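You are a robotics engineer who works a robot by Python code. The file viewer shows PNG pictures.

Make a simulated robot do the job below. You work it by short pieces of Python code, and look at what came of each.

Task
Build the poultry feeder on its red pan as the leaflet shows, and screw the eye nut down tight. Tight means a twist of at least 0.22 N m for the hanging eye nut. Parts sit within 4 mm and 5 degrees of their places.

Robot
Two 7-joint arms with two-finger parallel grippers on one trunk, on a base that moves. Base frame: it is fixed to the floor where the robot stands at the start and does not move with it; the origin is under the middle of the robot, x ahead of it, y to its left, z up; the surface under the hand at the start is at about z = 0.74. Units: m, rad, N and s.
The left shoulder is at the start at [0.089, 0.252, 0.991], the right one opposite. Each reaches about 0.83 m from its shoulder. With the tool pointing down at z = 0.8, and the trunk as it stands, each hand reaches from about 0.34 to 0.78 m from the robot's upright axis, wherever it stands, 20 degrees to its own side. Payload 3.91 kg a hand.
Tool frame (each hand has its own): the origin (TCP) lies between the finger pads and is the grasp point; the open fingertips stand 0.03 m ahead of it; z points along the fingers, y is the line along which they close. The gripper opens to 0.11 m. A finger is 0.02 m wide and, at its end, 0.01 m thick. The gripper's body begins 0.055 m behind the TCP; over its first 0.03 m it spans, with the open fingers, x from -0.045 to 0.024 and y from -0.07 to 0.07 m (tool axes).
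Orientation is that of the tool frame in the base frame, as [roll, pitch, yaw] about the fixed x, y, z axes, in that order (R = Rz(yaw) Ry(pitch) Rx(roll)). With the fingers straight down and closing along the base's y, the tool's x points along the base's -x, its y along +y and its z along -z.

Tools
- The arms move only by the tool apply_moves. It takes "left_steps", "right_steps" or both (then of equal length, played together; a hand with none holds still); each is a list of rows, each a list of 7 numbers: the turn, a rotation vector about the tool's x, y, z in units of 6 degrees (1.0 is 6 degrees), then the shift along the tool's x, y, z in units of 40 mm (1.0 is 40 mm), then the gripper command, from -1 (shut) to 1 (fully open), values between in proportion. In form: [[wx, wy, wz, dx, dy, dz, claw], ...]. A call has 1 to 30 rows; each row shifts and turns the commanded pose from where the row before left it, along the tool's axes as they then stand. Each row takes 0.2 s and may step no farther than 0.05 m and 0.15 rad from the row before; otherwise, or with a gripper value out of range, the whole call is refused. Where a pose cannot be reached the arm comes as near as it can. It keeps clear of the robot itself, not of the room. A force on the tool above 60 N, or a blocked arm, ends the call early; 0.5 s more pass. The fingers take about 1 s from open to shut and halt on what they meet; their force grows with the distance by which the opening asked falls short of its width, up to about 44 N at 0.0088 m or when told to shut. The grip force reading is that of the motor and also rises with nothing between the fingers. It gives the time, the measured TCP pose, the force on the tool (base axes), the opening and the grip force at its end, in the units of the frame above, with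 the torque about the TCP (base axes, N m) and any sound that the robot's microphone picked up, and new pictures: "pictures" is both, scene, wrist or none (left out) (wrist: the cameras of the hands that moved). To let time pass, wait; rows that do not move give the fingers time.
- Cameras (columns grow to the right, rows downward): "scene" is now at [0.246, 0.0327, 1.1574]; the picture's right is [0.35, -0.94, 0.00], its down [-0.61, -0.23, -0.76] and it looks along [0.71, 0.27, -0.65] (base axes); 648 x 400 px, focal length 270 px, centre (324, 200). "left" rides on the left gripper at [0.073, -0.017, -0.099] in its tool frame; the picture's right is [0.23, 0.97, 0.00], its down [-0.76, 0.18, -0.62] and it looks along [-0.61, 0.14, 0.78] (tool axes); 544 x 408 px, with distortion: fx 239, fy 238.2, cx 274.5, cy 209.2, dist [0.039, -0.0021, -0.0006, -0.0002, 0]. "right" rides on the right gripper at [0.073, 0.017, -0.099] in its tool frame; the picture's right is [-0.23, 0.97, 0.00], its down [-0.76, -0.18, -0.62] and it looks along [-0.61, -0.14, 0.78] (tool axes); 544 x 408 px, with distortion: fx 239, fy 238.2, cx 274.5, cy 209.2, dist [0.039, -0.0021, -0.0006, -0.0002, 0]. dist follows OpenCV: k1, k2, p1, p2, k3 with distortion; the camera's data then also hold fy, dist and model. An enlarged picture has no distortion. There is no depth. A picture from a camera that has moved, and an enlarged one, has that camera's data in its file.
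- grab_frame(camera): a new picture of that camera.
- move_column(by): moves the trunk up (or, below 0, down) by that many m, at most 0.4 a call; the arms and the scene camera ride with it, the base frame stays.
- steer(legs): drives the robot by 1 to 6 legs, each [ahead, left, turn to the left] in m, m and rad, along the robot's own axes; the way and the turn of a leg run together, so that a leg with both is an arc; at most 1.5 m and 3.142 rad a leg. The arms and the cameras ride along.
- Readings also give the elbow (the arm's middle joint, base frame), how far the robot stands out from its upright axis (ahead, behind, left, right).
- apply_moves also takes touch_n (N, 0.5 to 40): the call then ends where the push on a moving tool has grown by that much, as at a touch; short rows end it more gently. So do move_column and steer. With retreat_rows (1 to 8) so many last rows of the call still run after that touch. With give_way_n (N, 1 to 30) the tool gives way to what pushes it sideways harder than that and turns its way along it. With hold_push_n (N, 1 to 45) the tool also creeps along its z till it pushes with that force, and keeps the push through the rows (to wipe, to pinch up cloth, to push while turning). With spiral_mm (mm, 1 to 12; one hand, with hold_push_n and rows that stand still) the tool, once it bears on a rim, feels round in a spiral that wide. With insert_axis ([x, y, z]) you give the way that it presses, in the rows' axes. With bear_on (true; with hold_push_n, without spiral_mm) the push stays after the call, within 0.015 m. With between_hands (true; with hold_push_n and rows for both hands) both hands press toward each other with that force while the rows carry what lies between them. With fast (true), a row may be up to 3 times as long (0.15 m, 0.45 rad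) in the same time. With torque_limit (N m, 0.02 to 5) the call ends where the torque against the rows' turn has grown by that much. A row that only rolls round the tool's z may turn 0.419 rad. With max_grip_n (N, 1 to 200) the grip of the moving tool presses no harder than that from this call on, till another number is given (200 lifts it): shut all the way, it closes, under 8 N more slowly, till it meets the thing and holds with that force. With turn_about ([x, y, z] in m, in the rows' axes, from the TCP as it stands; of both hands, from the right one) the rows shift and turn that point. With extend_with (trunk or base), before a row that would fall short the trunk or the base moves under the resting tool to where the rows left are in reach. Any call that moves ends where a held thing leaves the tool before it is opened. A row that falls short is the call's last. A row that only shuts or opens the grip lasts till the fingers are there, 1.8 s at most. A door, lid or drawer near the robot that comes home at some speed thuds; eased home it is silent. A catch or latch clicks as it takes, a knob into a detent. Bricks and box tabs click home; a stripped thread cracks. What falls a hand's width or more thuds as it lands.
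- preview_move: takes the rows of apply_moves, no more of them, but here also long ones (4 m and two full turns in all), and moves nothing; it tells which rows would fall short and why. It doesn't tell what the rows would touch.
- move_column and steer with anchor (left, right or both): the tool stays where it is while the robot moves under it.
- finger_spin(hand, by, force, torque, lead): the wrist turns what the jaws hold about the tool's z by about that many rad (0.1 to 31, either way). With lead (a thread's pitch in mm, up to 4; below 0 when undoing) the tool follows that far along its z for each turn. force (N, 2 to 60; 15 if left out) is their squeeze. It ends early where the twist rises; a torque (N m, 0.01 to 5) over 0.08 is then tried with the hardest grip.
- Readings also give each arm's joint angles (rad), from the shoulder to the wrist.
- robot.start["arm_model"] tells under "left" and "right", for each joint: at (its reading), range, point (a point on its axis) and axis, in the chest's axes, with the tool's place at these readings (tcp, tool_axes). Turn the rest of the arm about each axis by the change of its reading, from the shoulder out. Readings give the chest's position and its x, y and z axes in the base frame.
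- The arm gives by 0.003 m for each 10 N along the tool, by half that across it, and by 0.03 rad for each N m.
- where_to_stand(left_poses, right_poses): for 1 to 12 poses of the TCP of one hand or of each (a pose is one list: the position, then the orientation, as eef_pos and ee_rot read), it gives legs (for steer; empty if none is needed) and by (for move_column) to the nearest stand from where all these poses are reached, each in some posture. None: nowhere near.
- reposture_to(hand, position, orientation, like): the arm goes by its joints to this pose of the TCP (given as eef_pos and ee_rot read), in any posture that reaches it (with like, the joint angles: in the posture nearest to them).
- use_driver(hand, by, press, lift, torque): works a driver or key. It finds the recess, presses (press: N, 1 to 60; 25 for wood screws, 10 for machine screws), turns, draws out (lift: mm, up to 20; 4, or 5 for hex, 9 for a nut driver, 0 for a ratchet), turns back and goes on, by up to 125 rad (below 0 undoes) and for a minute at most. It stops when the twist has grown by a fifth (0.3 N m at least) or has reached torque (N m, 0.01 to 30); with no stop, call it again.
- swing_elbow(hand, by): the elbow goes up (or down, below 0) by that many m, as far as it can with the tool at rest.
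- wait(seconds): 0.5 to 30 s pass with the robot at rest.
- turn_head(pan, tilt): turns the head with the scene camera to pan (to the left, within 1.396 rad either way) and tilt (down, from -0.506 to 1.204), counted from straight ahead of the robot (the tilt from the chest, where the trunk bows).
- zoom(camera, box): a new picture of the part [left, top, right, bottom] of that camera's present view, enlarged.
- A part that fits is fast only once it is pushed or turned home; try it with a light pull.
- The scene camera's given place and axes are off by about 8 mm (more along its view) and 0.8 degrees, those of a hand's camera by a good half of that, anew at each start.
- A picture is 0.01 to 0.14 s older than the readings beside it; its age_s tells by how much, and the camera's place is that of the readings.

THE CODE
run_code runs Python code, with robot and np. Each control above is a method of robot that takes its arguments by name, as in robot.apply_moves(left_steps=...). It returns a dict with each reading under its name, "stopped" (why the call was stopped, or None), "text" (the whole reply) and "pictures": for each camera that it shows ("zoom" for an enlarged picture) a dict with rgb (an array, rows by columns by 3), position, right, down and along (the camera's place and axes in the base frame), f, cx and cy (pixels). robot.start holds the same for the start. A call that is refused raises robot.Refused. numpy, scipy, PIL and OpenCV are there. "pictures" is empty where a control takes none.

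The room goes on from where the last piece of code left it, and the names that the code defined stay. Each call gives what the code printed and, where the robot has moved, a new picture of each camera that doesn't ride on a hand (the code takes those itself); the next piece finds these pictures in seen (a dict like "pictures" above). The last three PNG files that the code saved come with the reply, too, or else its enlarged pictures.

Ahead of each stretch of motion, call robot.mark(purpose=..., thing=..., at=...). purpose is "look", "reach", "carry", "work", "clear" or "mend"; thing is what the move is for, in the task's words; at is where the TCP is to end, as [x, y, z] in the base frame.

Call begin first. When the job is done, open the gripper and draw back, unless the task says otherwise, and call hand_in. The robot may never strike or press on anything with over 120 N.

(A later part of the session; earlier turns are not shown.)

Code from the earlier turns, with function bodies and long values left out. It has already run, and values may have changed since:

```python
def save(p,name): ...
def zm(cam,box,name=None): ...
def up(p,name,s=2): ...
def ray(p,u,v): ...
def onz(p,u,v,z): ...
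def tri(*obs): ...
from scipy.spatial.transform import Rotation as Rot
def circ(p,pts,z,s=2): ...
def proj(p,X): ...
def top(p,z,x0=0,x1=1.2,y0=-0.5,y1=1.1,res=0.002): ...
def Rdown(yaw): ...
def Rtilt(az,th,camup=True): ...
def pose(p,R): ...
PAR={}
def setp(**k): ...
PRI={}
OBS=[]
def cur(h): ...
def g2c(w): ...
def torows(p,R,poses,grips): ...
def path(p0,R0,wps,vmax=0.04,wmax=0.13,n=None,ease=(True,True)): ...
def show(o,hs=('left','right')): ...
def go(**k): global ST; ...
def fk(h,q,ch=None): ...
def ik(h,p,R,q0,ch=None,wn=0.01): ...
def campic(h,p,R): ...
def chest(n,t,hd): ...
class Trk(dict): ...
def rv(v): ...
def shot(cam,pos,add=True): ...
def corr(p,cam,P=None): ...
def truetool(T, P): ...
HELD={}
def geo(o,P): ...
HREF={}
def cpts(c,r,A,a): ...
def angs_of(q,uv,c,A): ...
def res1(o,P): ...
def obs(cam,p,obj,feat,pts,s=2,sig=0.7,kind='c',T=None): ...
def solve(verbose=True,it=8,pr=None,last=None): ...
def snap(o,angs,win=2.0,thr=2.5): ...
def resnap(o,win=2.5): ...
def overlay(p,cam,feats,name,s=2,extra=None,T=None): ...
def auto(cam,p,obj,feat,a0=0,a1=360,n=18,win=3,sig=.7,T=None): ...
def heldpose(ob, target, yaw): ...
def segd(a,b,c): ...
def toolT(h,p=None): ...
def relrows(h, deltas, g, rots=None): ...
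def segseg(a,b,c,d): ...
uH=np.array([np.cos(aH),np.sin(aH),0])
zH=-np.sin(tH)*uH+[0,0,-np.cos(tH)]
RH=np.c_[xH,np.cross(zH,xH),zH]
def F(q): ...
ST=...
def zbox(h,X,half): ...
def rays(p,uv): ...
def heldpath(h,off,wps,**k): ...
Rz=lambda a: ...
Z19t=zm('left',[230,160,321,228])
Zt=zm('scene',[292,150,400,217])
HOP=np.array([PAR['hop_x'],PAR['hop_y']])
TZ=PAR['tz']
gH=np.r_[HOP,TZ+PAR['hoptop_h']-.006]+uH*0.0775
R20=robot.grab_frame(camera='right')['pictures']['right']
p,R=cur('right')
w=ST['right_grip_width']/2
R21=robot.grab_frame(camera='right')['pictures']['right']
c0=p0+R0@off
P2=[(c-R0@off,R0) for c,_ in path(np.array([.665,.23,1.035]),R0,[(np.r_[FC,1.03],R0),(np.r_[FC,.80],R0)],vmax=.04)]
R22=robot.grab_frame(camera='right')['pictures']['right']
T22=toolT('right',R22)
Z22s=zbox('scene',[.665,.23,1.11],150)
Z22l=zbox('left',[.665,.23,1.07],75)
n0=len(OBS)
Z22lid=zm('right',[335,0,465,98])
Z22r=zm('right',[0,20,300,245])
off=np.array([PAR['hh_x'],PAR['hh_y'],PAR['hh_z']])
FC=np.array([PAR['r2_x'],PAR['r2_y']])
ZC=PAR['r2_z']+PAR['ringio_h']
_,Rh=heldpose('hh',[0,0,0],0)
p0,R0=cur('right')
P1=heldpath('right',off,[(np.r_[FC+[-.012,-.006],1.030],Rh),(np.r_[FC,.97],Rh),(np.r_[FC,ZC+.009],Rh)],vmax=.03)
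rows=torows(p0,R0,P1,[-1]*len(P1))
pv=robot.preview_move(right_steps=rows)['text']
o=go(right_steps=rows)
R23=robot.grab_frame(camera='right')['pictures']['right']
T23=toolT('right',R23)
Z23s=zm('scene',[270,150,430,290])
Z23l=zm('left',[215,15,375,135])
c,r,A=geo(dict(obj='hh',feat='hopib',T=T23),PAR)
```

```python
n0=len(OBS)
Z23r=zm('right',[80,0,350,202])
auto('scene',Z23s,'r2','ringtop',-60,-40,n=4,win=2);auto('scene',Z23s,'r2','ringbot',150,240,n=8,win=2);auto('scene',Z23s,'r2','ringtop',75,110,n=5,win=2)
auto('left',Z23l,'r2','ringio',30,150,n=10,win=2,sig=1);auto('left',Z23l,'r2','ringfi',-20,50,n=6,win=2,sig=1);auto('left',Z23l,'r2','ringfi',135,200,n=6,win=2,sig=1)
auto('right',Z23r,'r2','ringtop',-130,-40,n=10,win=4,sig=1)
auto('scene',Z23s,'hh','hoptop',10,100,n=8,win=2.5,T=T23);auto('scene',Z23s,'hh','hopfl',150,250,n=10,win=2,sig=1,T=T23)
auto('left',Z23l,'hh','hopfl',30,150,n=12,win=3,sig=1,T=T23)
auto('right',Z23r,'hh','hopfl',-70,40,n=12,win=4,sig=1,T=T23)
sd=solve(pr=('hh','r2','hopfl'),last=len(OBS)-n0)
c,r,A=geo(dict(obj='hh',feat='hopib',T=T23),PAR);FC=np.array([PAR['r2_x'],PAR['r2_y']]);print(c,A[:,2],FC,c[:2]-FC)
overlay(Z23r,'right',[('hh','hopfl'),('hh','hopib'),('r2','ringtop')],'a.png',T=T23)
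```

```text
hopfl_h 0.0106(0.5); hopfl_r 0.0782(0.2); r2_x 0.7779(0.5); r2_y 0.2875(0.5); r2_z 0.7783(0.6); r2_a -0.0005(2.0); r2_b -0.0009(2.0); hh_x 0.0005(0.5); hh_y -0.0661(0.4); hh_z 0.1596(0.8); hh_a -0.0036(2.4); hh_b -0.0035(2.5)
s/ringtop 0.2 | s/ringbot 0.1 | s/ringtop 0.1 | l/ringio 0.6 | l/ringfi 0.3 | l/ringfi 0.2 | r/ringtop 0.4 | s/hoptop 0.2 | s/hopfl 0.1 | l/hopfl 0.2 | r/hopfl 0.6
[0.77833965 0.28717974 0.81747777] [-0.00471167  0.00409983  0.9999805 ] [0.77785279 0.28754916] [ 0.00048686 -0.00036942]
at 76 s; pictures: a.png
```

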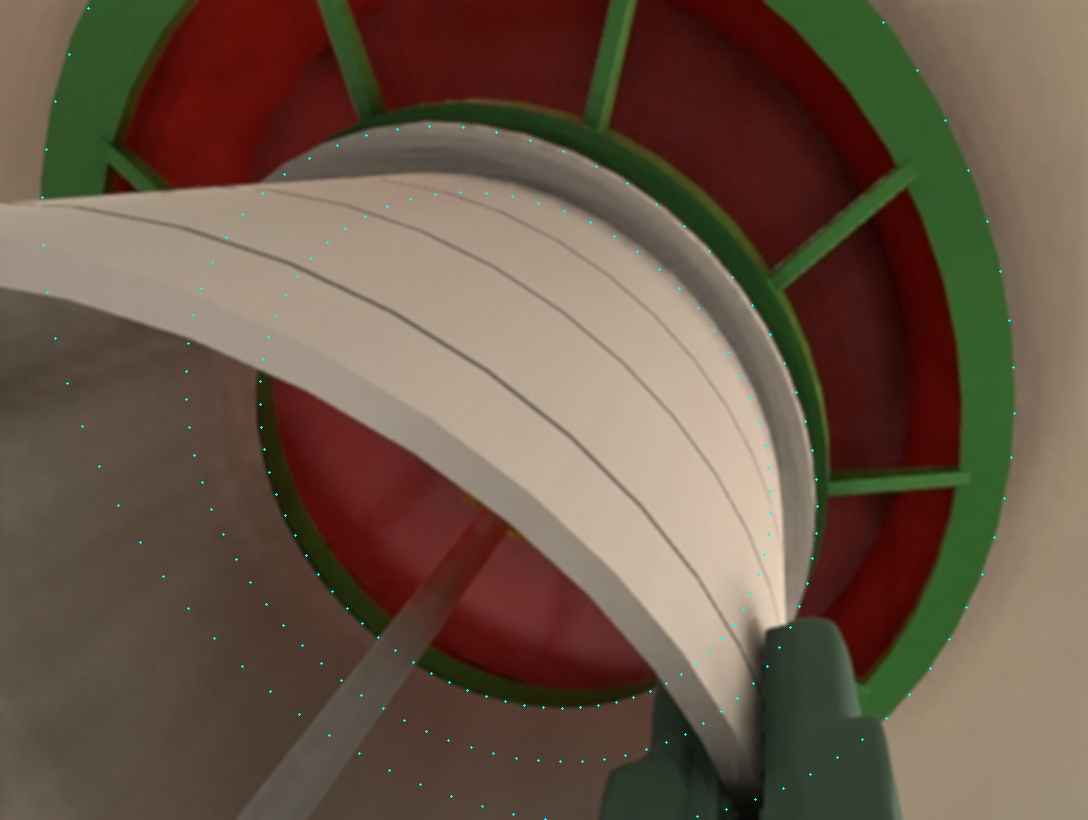

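```python
zs=np.r_[-.001,-.003,-.005,np.arange(-.007,-.0275,-.002)]
dl=[[*(np.array([-.0009,.0009])*min(1,(i+1)/2)),z] for i,z in enumerate(zs)]
o=go(right_steps=relrows('right',dl,-1),touch_n=6)
R24=robot.grab_frame(camera='right')['pictures']['right'];T24=toolT('right',R24)
Z24s=zm('scene',[270,150,430,290]);Z24l=zm('left',[215,15,375,135])
overlay(Z24s,'scene',[('hh','hopfl'),('hh','hoptop'),('r2','ringtop')],'b.png',T=T24);overlay(Z24l,'left',[('hh','hopfl'),('r2','ringio')],'c.png',T=T24)
c,r,A=geo(dict(obj='hh',feat='hopib',T=T24),PAR);print(c,A[:,2],FC,c[2]-ZC)
```

```text
t 79.7 stopped: stopped in row 13 (right hand): the force on the tool changed by as much as was asked; the commanded pose now lies on the row's line, as far along as the tool got
right [0.7972, 0.2156, 0.9534] [-3.07, 0.0, 0.287] F [-0.7, -0.1, 1.4] T [-0.11, 0.02, -0.01] w 0.0039 gf 44.0 q [1.852, 0.276, -1.62, 1.225, -1.564, 1.429, 0.859] elb [0.6479, -0.0665, 1.1713]
right joints allow a turn about the tool's z of: [2.094, -3.84] / robot x, y, heading: [0.2226, 0.1693, 0.198] / chest position: [0.2468, 0.173, 1.202] / stopped in row 13 (right hand): the force on the tool changed by as much as was asked; the commanded pose now lies on the row's line, as far along as the tool got
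[0.77581929 0.28994061 0.79896117] [-4.31975615e-03 -7.68878607e-04  9.99990374e-01] [0.77785279 0.28754916] -0.010359097357672709
at 80 s; pictures: scene, b.png, c.png
```

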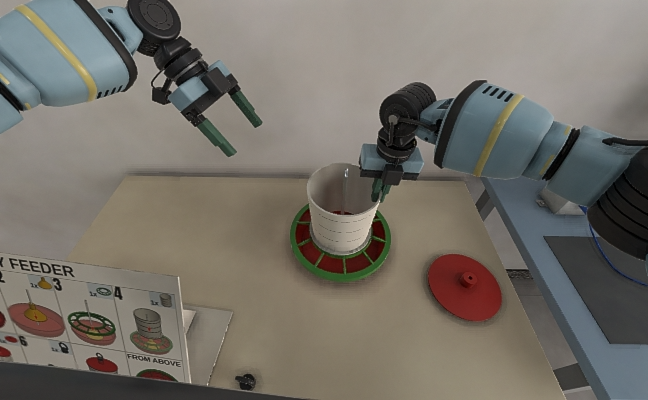

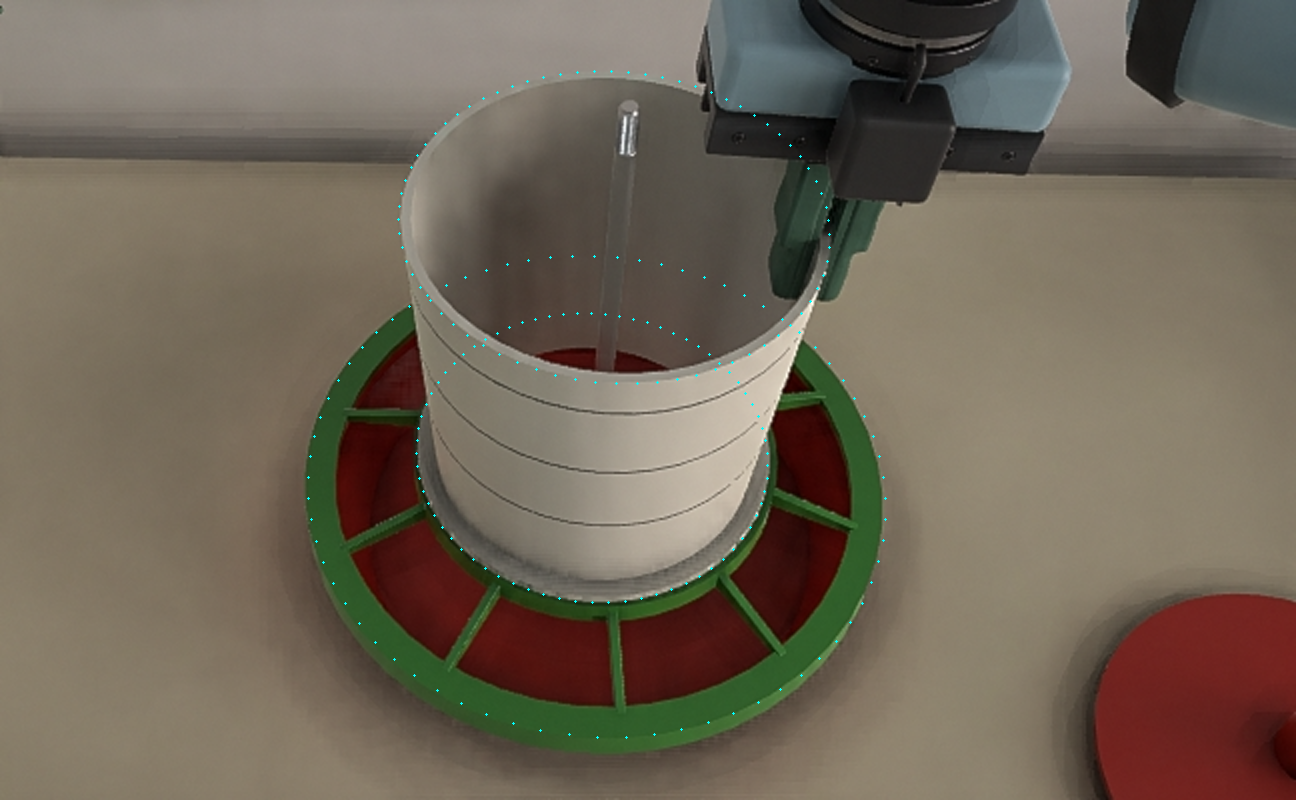

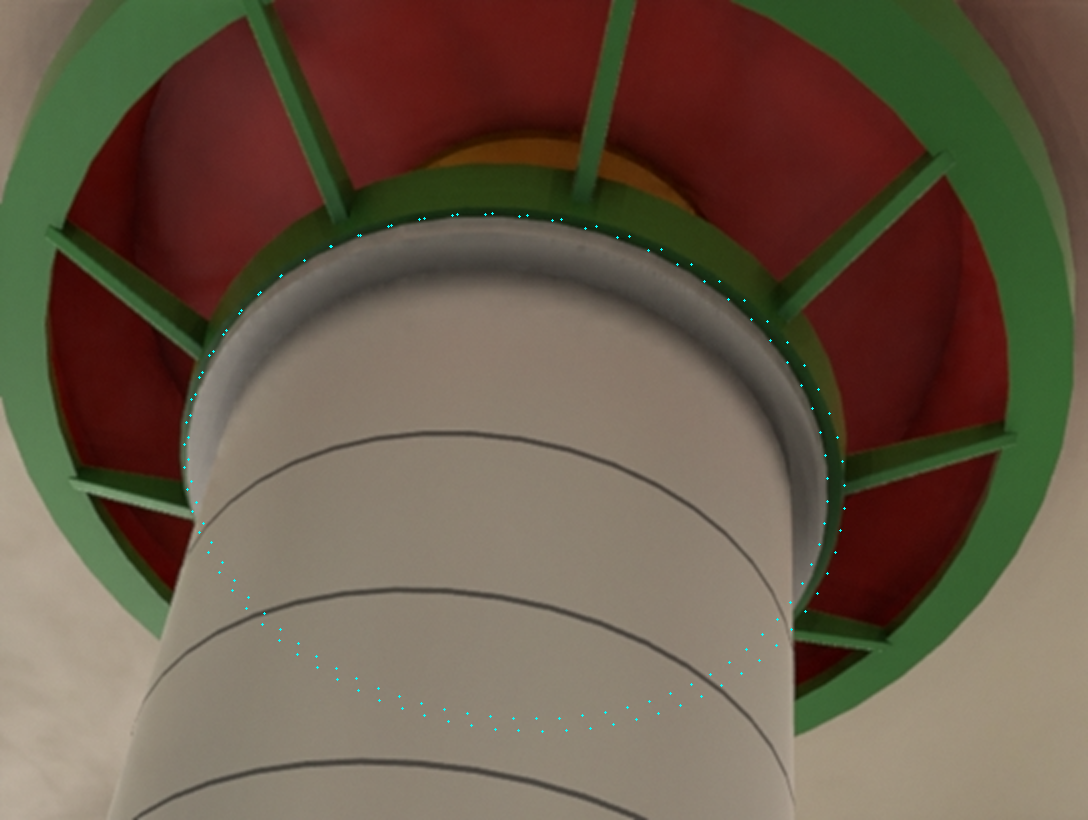

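```python
def measure(tag,hop=True,seed=None,nearonly=False):
    n0=len(OBS);h,r_,t='h'+tag,'r'+tag,'t'+tag
    Zs=zm('scene',[270,150,430,290]);Zl=zm('left',[195,0,395,150]);Zl2=zm('left',[185,115,375,258]);Zt=zm('scene',[292,150,400,217]);Ztl=zm('left',[230,160,321,228]);Zlid=zm('scene',[405,248,530,325])
    return Zs,Zl,Zl2,Zt,Ztl,Zlid
n0=len(OBS)
Zs,Zl,Zl2,Zt,Ztl,Zlid=measure('3')
setp(h3_x=.7758,h3_y=.2895,h3_z=.7987,h3_a=0,h3_b=0,r3_x=.777,r3_y=.289,r3_z=.7783,pan3_x=.7777,pan3_y=.2877)
auto('scene',Zlid,'lid','lidrim',-90,60,win=3)
auto('scene',Zs,'r3','ringbot',150,240,n=8,win=3);auto('scene',Zs,'r3','ringtop',60,110,n=6,win=3);auto('scene',Zs,'r3','ringtop',-80,-40,n=6,win=3)
auto('left',Zl,'r3','ringfi',-20,200,n=14,win=3,sig=1)
auto('scene',Zs,'h3','hoptop',10,100,n=8,win=3);auto('scene',Zs,'h3','hopin',140,250,n=8,win=2.5);auto('scene',Zs,'h3','hopfl',150,250,n=10,win=2,sig=1)
auto('left',Zl,'h3','hopfl',0,180,n=14,win=3,sig=1)
overlay(Zl2,'left',[('h3','hoptop'),('h3','hopin'),('pan3','rodtip')],'a.png');overlay(Zt,'scene',[('h3','hoptop'),('pan3','rodtip')],'b.png');overlay(Ztl,'left',[('pan3','rodtip'),('h3','hoptop')],'c.png')
```

```text
at 80 s; pictures: a.png, b.png, c.png
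```

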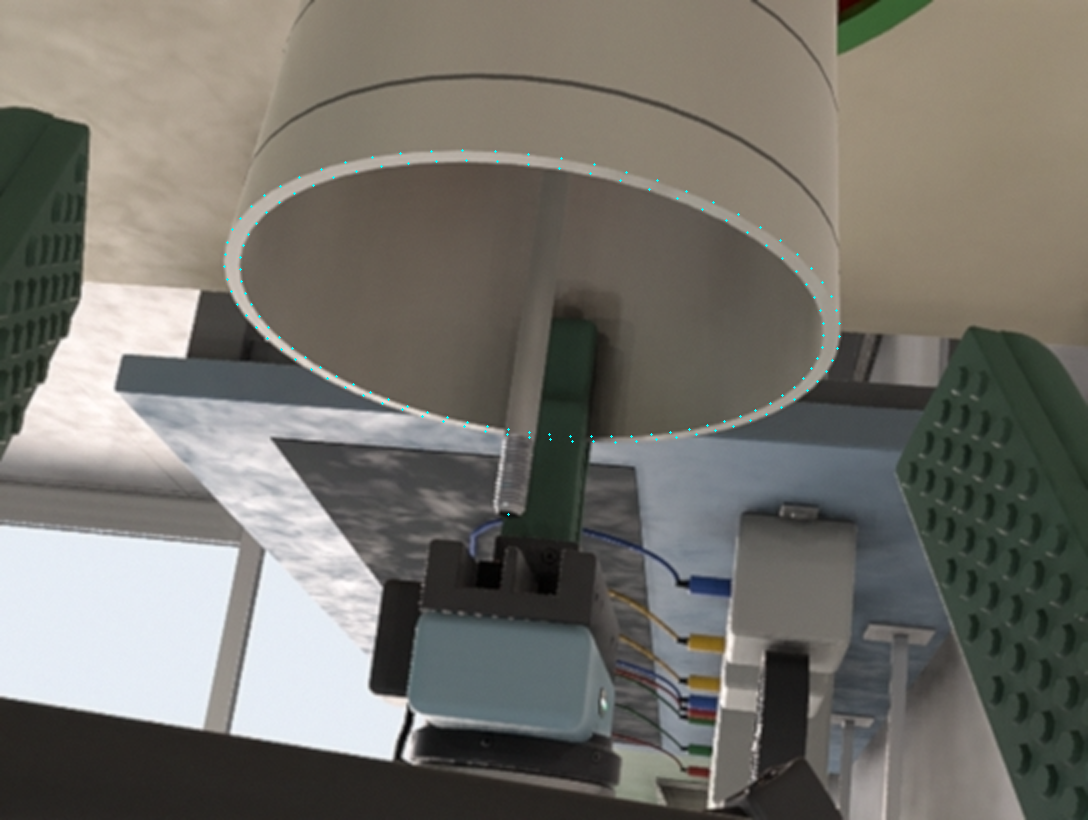

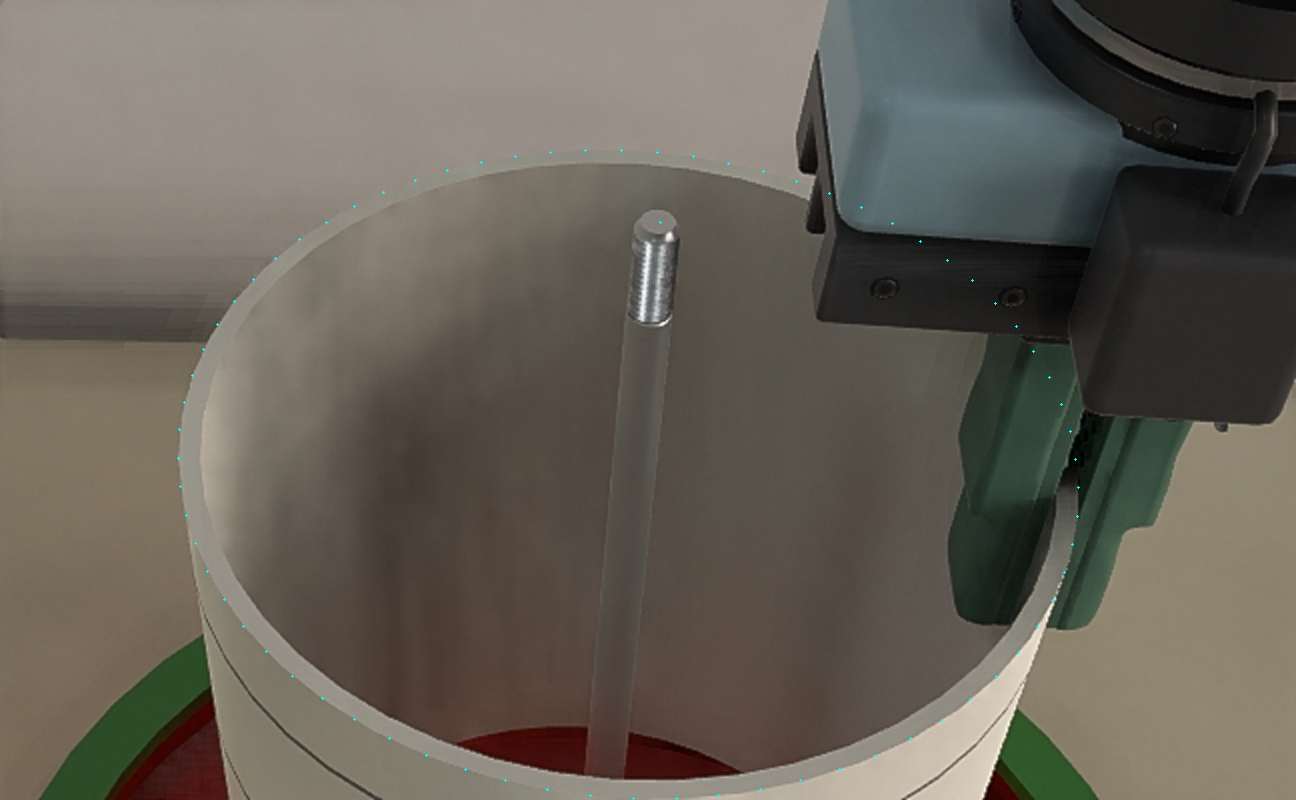

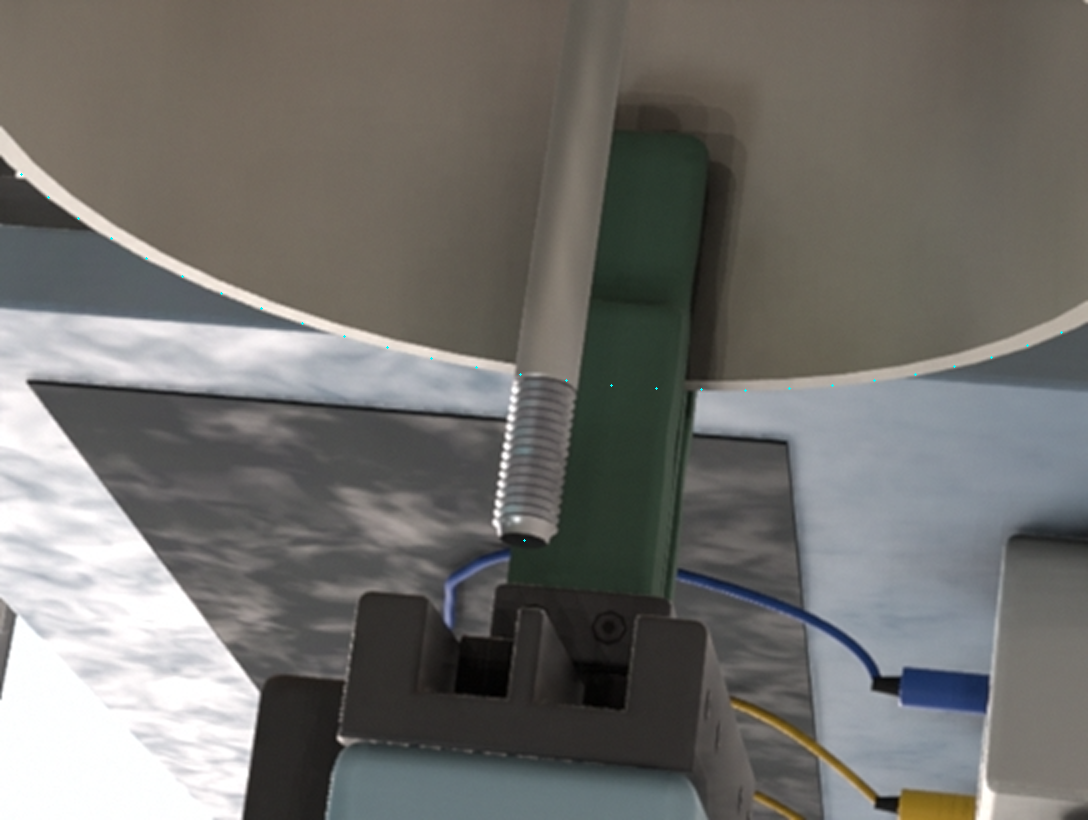

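```python
obs('scene',Zt,'pan3','rodtip',[(657,222)],kind='p');obs('left',Ztl,'pan3','rodtip',[(523,540)],kind='p')
auto('left',Zl2,'h3','hoptop',0,180,n=12,win=1.5,sig=1);auto('left',Zl2,'h3','hopin',0,180,n=12,win=1.5,sig=1)
sd=solve(pr=('h3','r3','pan3'),last=len(OBS)-n0)
c,r,A=geo(dict(obj='h3',feat='hoptop'),PAR);P3=np.array([PAR['pan3_x'],PAR['pan3_y']]);d=P3-np.array([PAR['h3_x'],PAR['h3_y']]);print(c,d)
assert np.linalg.norm(d)<.004
robot.mark(purpose='work',thing='white hopper',at=(cur('right')[0]+[*d,0]).tolist())
pb4=cur('right')[0]
o=go(right_steps=relrows('right',[[*(d*.45),0],[*(d*.9),0],[*(d*.9),0]],-1));print(cur('right')[0]-pb4)
Zs,Zl,Zl2,Zt,Ztl,Zlid=measure('4')
setp(h4_x=P3[0],h4_y=P3[1],h4_z=PAR['h3_z'],pan4_x=P3[0],pan4_y=P3[1])
overlay(Zl2,'left',[('h4','hoptop'),('pan4','rodtip')],'a.png');overlay(Zt,'scene',[('h4','hoptop'),('pan4','rodtip')],'b.png')
```

```text
h3_x 0.7760(0.7); h3_y 0.2894(0.6); h3_z 0.7988(0.6); h3_a 0.0005(2.4); h3_b -0.0015(2.0); r3_x 0.7768(0.7); r3_y 0.2887(0.5); r3_z 0.7781(0.7); pan3_x 0.7776(0.7); pan3_y 0.2882(0.6)
s/lidrim 0.1 | s/ringbot 0.2 | s/ringtop 0.0 | s/ringtop 0.1 | l/ringfi 0.1 | s/hoptop 0.1 | s/hopin 0.1 | s/hopfl 0.1 | l/hopfl 0.5 | s/rodtip 0.1 | l/rodtip 0.0 | l/hoptop 0.2 | l/hopin 0.2
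[0.77580637 0.28931821 0.9596482 ] [ 0.00157045 -0.00122497]
t 80.3 stopped: None
right [0.7985, 0.2138, 0.9526] [-3.07, 0.0, 0.287] F [0.2, -0.4, 0.3] T [-0.15, 0.02, -0.04] w 0.0039 gf 43.7 q [1.852, 0.278, -1.62, 1.223, -1.564, 1.429, 0.855] elb [0.6495, -0.067, 1.1706]
right joints allow a turn about the tool's z of: [2.094, -3.84] / robot x, y, heading: [0.2226, 0.1693, 0.198] / chest position: [0.2469, 0.173, 1.202]
[ 0.0013 -0.0018 -0.0008]
at 80 s; pictures: scene, a.png, b.png
```

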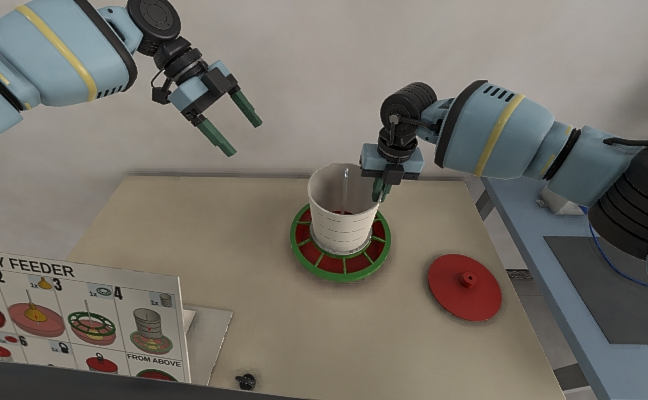

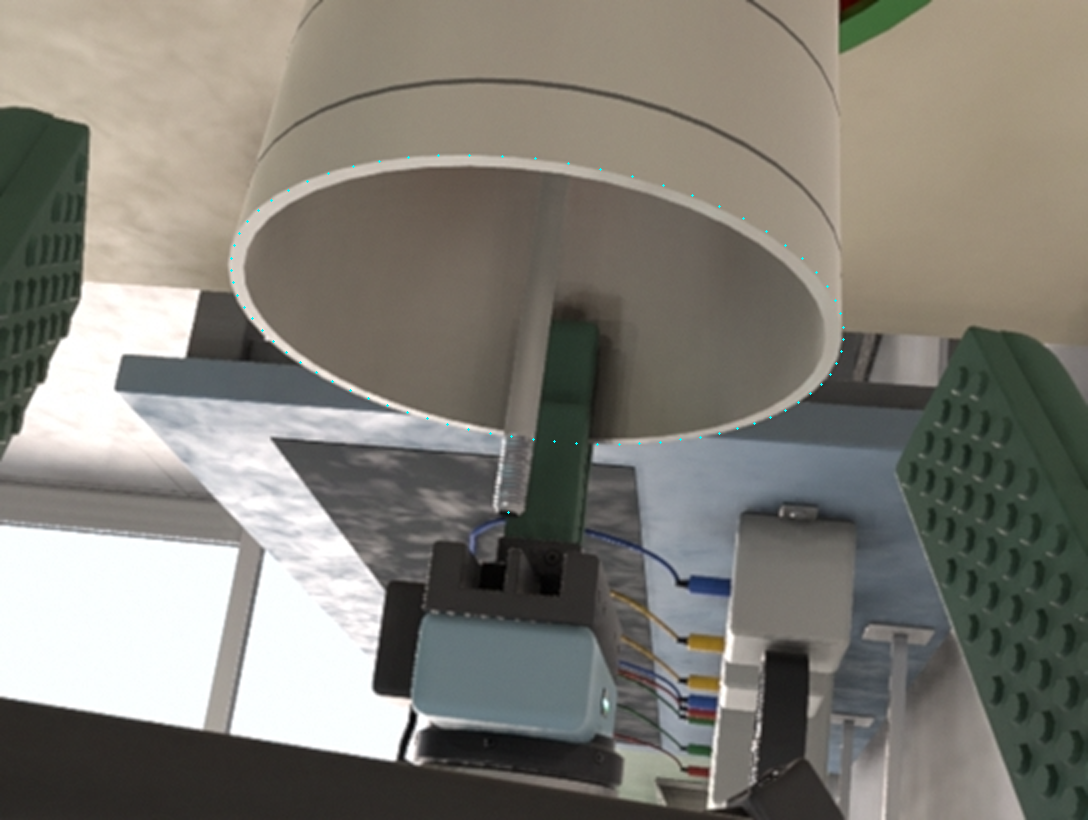

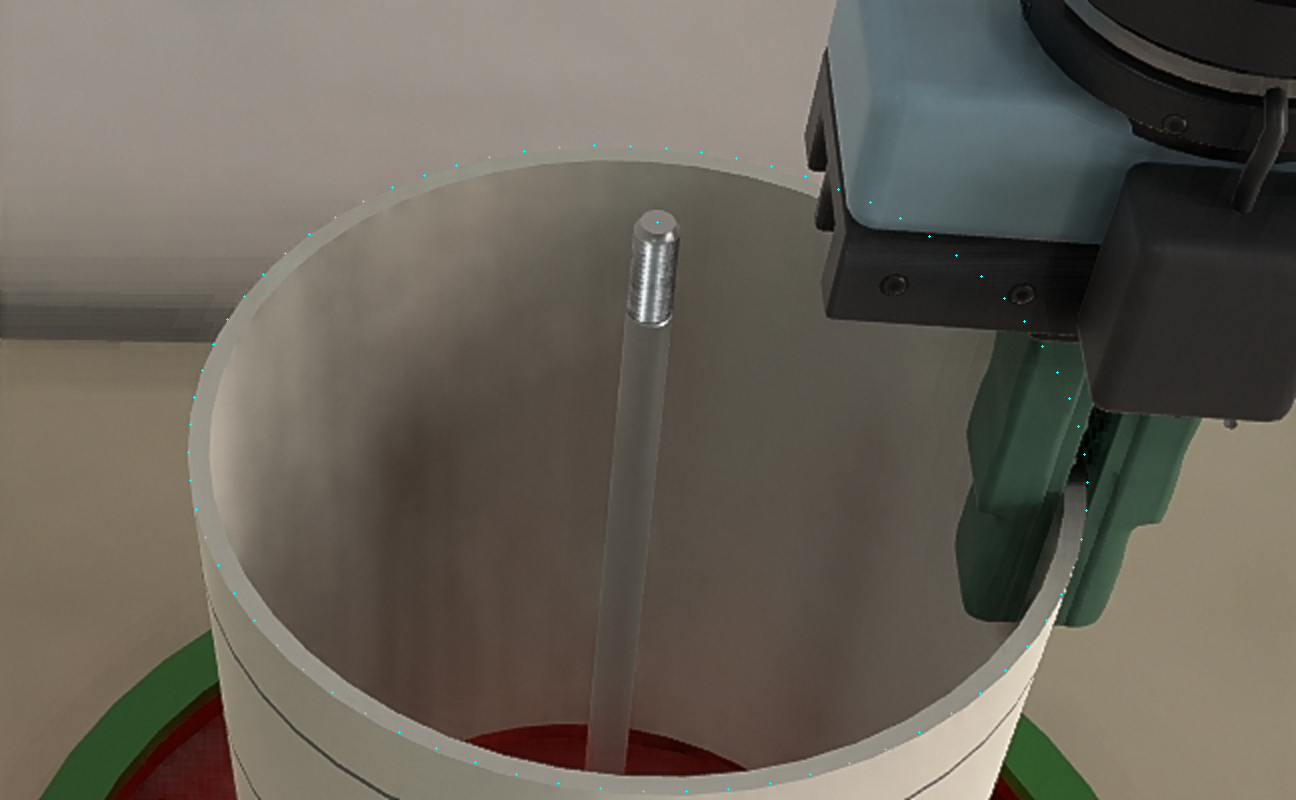

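```python
LID=np.array([PAR['lid_x'],PAR['lid_y']]);TZ=PAR['tz']
RL=Rdown(.283+np.pi);gL=np.r_[LID,TZ+PAR['lidnb_h']+.0035+.03];print(gL)
p0,R0=cur('right')
P1=path(p0,R0,[(p0-.052*R0[:,2],R0),(np.array([.78,.10,.99]),RL),(gL+[0,0.003,.075],RL),(gL,RL)],vmax=.036)
rows=[[0,0,0,0,0,0,g2c(.028)]]+torows(p0,R0,P1,np.interp(np.arange(len(P1)),[3,8],[g2c(.028),g2c(.056)]))
pv=robot.preview_move(right_steps=rows)['text'];print(len(rows),pv);assert 'every row' in pv
print([p.round(3).tolist() for p,R in P1])
robot.mark(purpose='clear',thing='white hopper',at=P1[3][0].tolist())
```

```text
[ 0.74605364 -0.03157666  0.79653246]
15 every row is in reach
[[0.799, 0.214, 0.965], [0.799, 0.212, 0.991], [0.796, 0.189, 1.003], [0.79, 0.154, 0.999], [0.784, 0.12, 0.994], [0.777, 0.086, 0.986], [0.769, 0.055, 0.971], [0.761, 0.027, 0.952], [0.754, 0.002, 0.928], [0.748, -0.019, 0.9], [0.746, -0.029, 0.867], [0.746, -0.031, 0.832], [0.746, -0.032, 0.807], [0.746, -0.032, 0.797]]
at 80 s; pictures: scene
```

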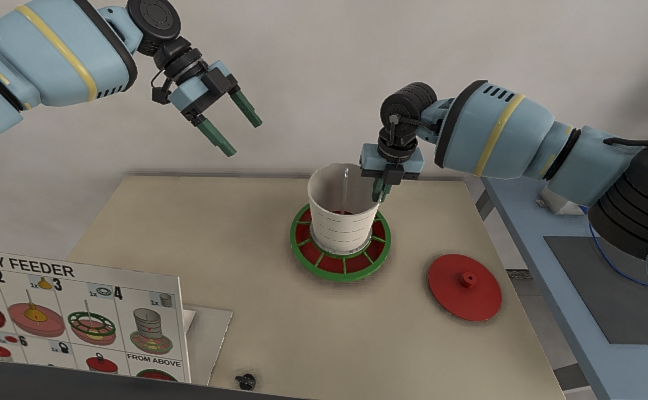

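```python
up1=p0-.066*R0[:,2]
P1=path(p0,R0,[(up1,R0)],vmax=.03,ease=(True,False))
robot.mark(purpose='clear',thing='white hopper',at=up1.tolist())
o=go(right_steps=[[0,0,0,0,0,0,g2c(.028)]]+torows(p0,R0,P1,[g2c(.028)]*len(P1)))
p0,R0=cur('right')
P1=path(p0,R0,[(np.array([.775,.08,.995]),RL),(gL+[0,0.003,.075],RL),(gL+[0,0,.002],RL)],vmax=.036)
robot.mark(purpose='reach',thing='red lid',at=gL.tolist())
o=go(right_steps=torows(p0,R0,P1,np.interp(np.arange(len(P1)),[0,5],[g2c(.028),g2c(.056)])))
print(cur('right')[0]-gL,Rot.from_matrix(cur('right')[1].T@RL).as_rotvec())
R25=robot.grab_frame(camera='right')['pictures']['right'];T25=toolT('right',R25);p,R=cur('right');w=ST['right_grip_width']/2
Z25=zm('right',[205,95,365,215])
overlay(R25,'right',[('lid','lidrim'),('lid','lidtop')],'a.png',extra=p+np.array([[x,y,.03] for x in(-.01,.01) for y in(-w,w)])@R.T)
overlay(Z25,'right',[('lid','lidnb'),('lid','lidtop')],'b.png')
Zs,Zl,Zl2,Zt,Ztl,Zlid=measure('4');overlay(Zs,'scene',[('h4','hoptop'),('h4','hopfl'),('pan4','rodtip')],'c.png')
```

```text
t 82.4 stopped: None
right [0.7997, 0.2105, 1.0213] [-3.07, 0.0, 0.287] F [0.2, -0.5, -0.2] T [-0.04, -0.02, 0.03] w 0.0278 gf 0.1 q [1.948, 0.291, -1.569, 1.237, -1.504, 1.532, 0.857] elb [0.6521, -0.0689, 1.2037]
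right joints allow a turn about the tool's z of: [2.094, -3.84] / robot x, y, heading: [0.2226, 0.1693, 0.198] / chest position: [0.2468, 0.1729, 1.202]
t 85.3 stopped: None
right [0.7462, -0.0338, 0.7963] [3.14, 0.009, 0.287] F [0.0, -0.1, -0.5] T [0.01, -0.03, 0.01] w 0.0558 gf 0.0 q [1.614, 0.876, -1.772, 1.637, -1.812, 1.161, 0.745] elb [0.5814, -0.2578, 1.1159]
right joints allow a turn about the tool's z of: [2.269, -3.665] / robot x, y, heading: [0.2226, 0.1693, 0.198] / chest position: [0.2469, 0.1729, 1.2019]
[ 0.00014636 -0.00222334 -0.00023246] [0.00161064 0.0089968  0.00400714]
at 85 s; pictures: scene, a.png, b.png, c.png
```

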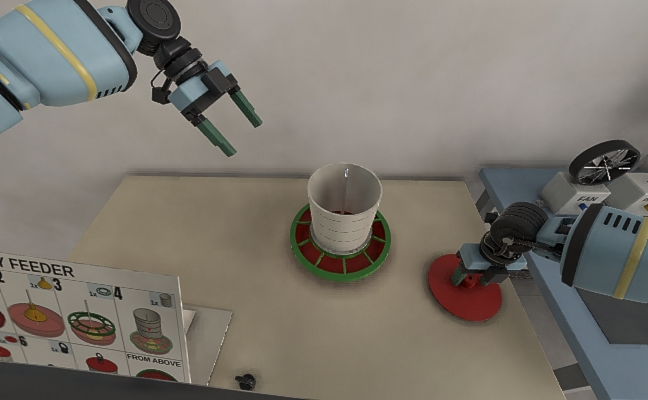

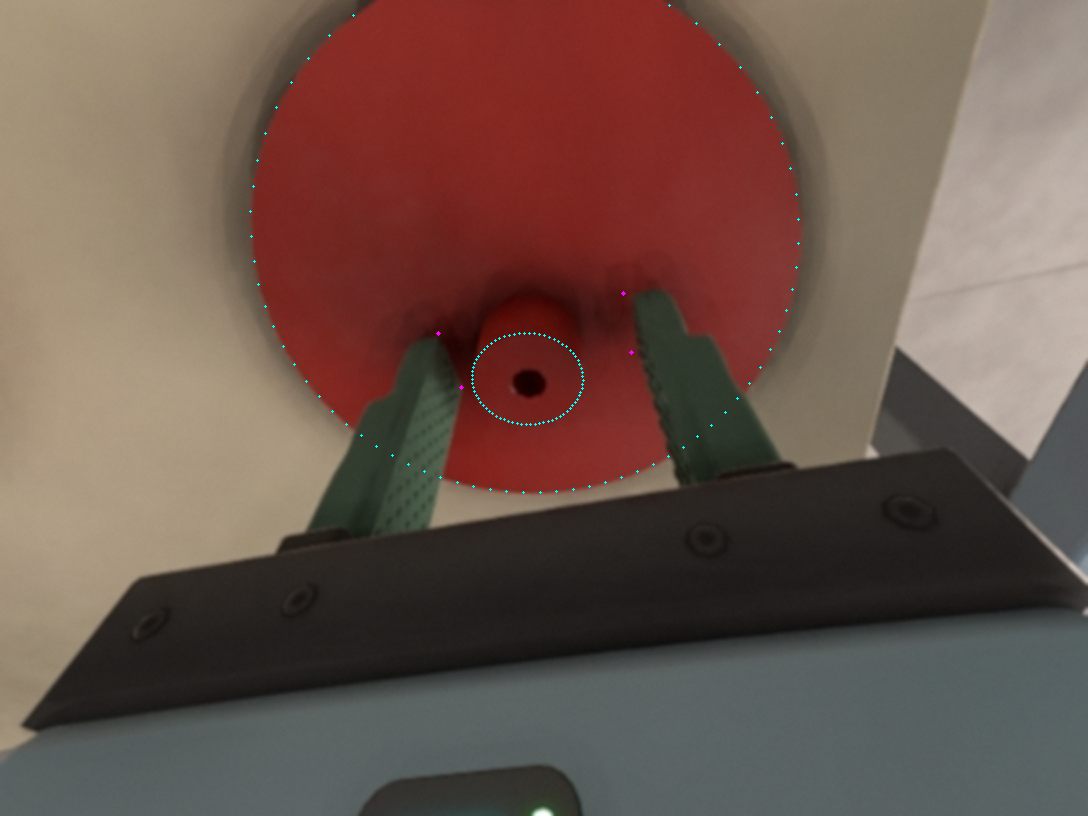

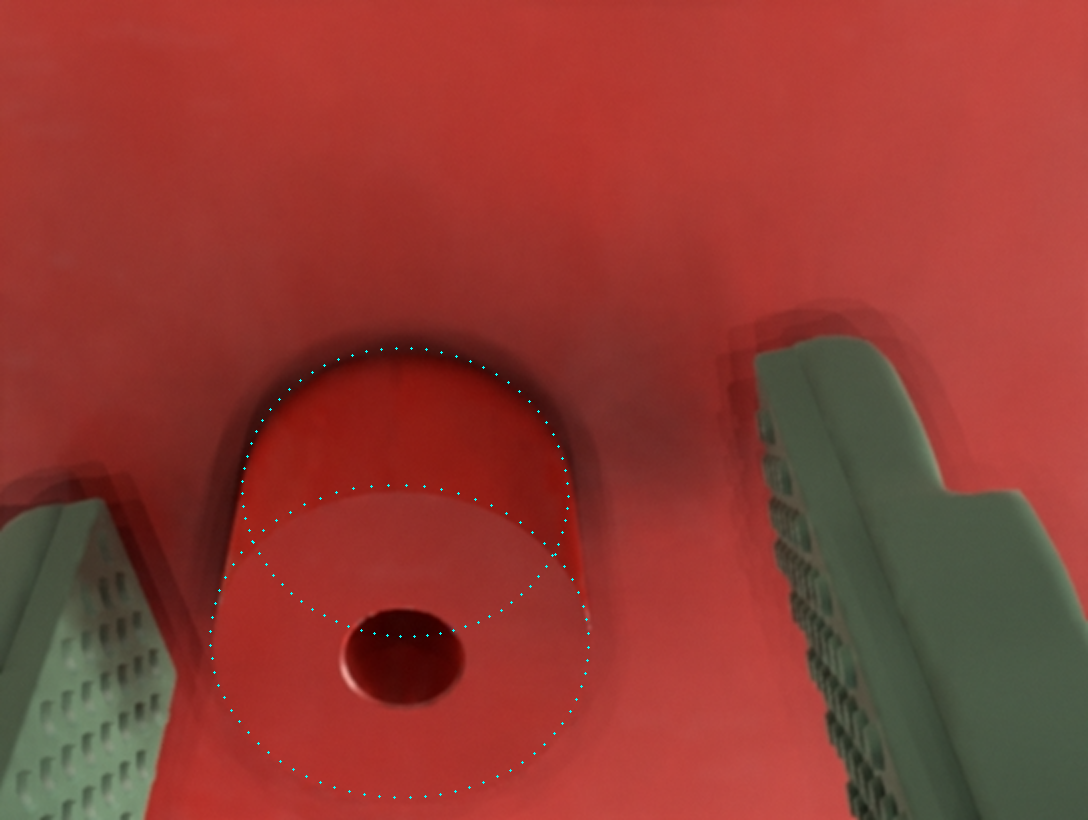

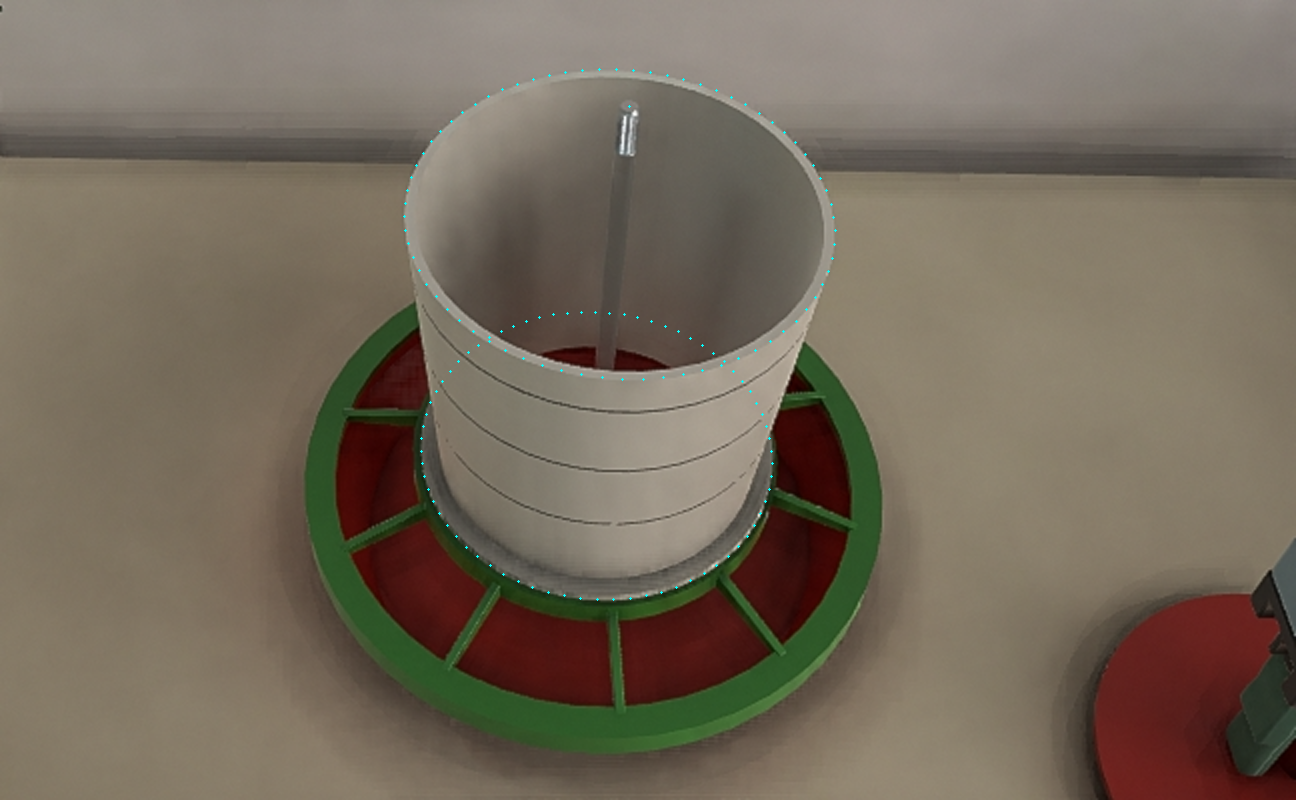

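```python
n0=len(OBS)
auto('scene',Zs,'h4','hoptop',-60,100,n=12,win=2);auto('scene',Zs,'h4','hopin',140,250,n=8,win=2);auto('scene',Zs,'h4','hopfl',150,250,n=10,win=2,sig=1)
auto('left',Zl,'h4','hopfl',0,180,n=14,win=2,sig=1);auto('left',Zl2,'h4','hoptop',0,180,n=12,win=1.5,sig=1);auto('left',Zl2,'h4','hopin',0,180,n=12,win=1.5,sig=1)
auto('scene',Zs,'r3','ringbot',150,240,n=8,win=3);auto('left',Zl,'r3','ringfi',-20,200,n=14,win=3,sig=1)
Zt4,Ztl4=Zt,Ztl;overlay(Zt4,'scene',[('pan4','rodtip')],'a.png');overlay(Ztl4,'left',[('pan4','rodtip')],'b.png')
obs('right',Z25,'lid','lidtop',[(403,657)],kind='p',sig=1)
auto('right',R25,'lid','lidrim',-100,-30,n=6,win=2,sig=.4);auto('right',R25,'lid','lidrim',60,130,n=6,win=2,sig=.4)
o=go(right_steps=[[0,0,0,0,0,0,-1]],max_grip_n=30)
R26=robot.grab_frame(camera='right')['pictures']['right'];T26=toolT('right',R26);Z26=zm('right',[205,95,365,215]);Z26w=zm('right',[110,0,440,260])
p0,R0=cur('right');HELD['hl']=R0.T@np.eye(3);HREF['hl']='lidbot'
off=R0.T@(np.r_[LID,TZ]-p0);off[1]=0;setp(hl_x=off[0],hl_y=0,hl_z=off[2],hl_a=0,hl_b=0);PRI['hl_y']=(0,.0005);PRI['hl_a']=(0,.006);PRI['hl_b']=(0,.006);print(off)
overlay(Z26w,'right',[('hl','lidrim'),('hl','lidtop')],'c.png',T=T26)
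```

```text
t 86.9 stopped: None
right [0.7462, -0.0337, 0.7963] [3.14, 0.008, 0.288] F [-0.5, 0.4, 0.1] T [0.0, -0.04, 0.02] w 0.0293 gf 26.0 q [1.613, 0.876, -1.772, 1.637, -1.812, 1.161, 0.745] elb [0.5814, -0.2578, 1.1159]
right joints allow a turn about the tool's z of: [2.269, -3.665] / robot x, y, heading: [0.2226, 0.1693, 0.198] / chest position: [0.2469, 0.1729, 1.2019]
[0.00091595 0.         0.05664136]
at 87 s; pictures: scene, a.png, b.png, c.png
```

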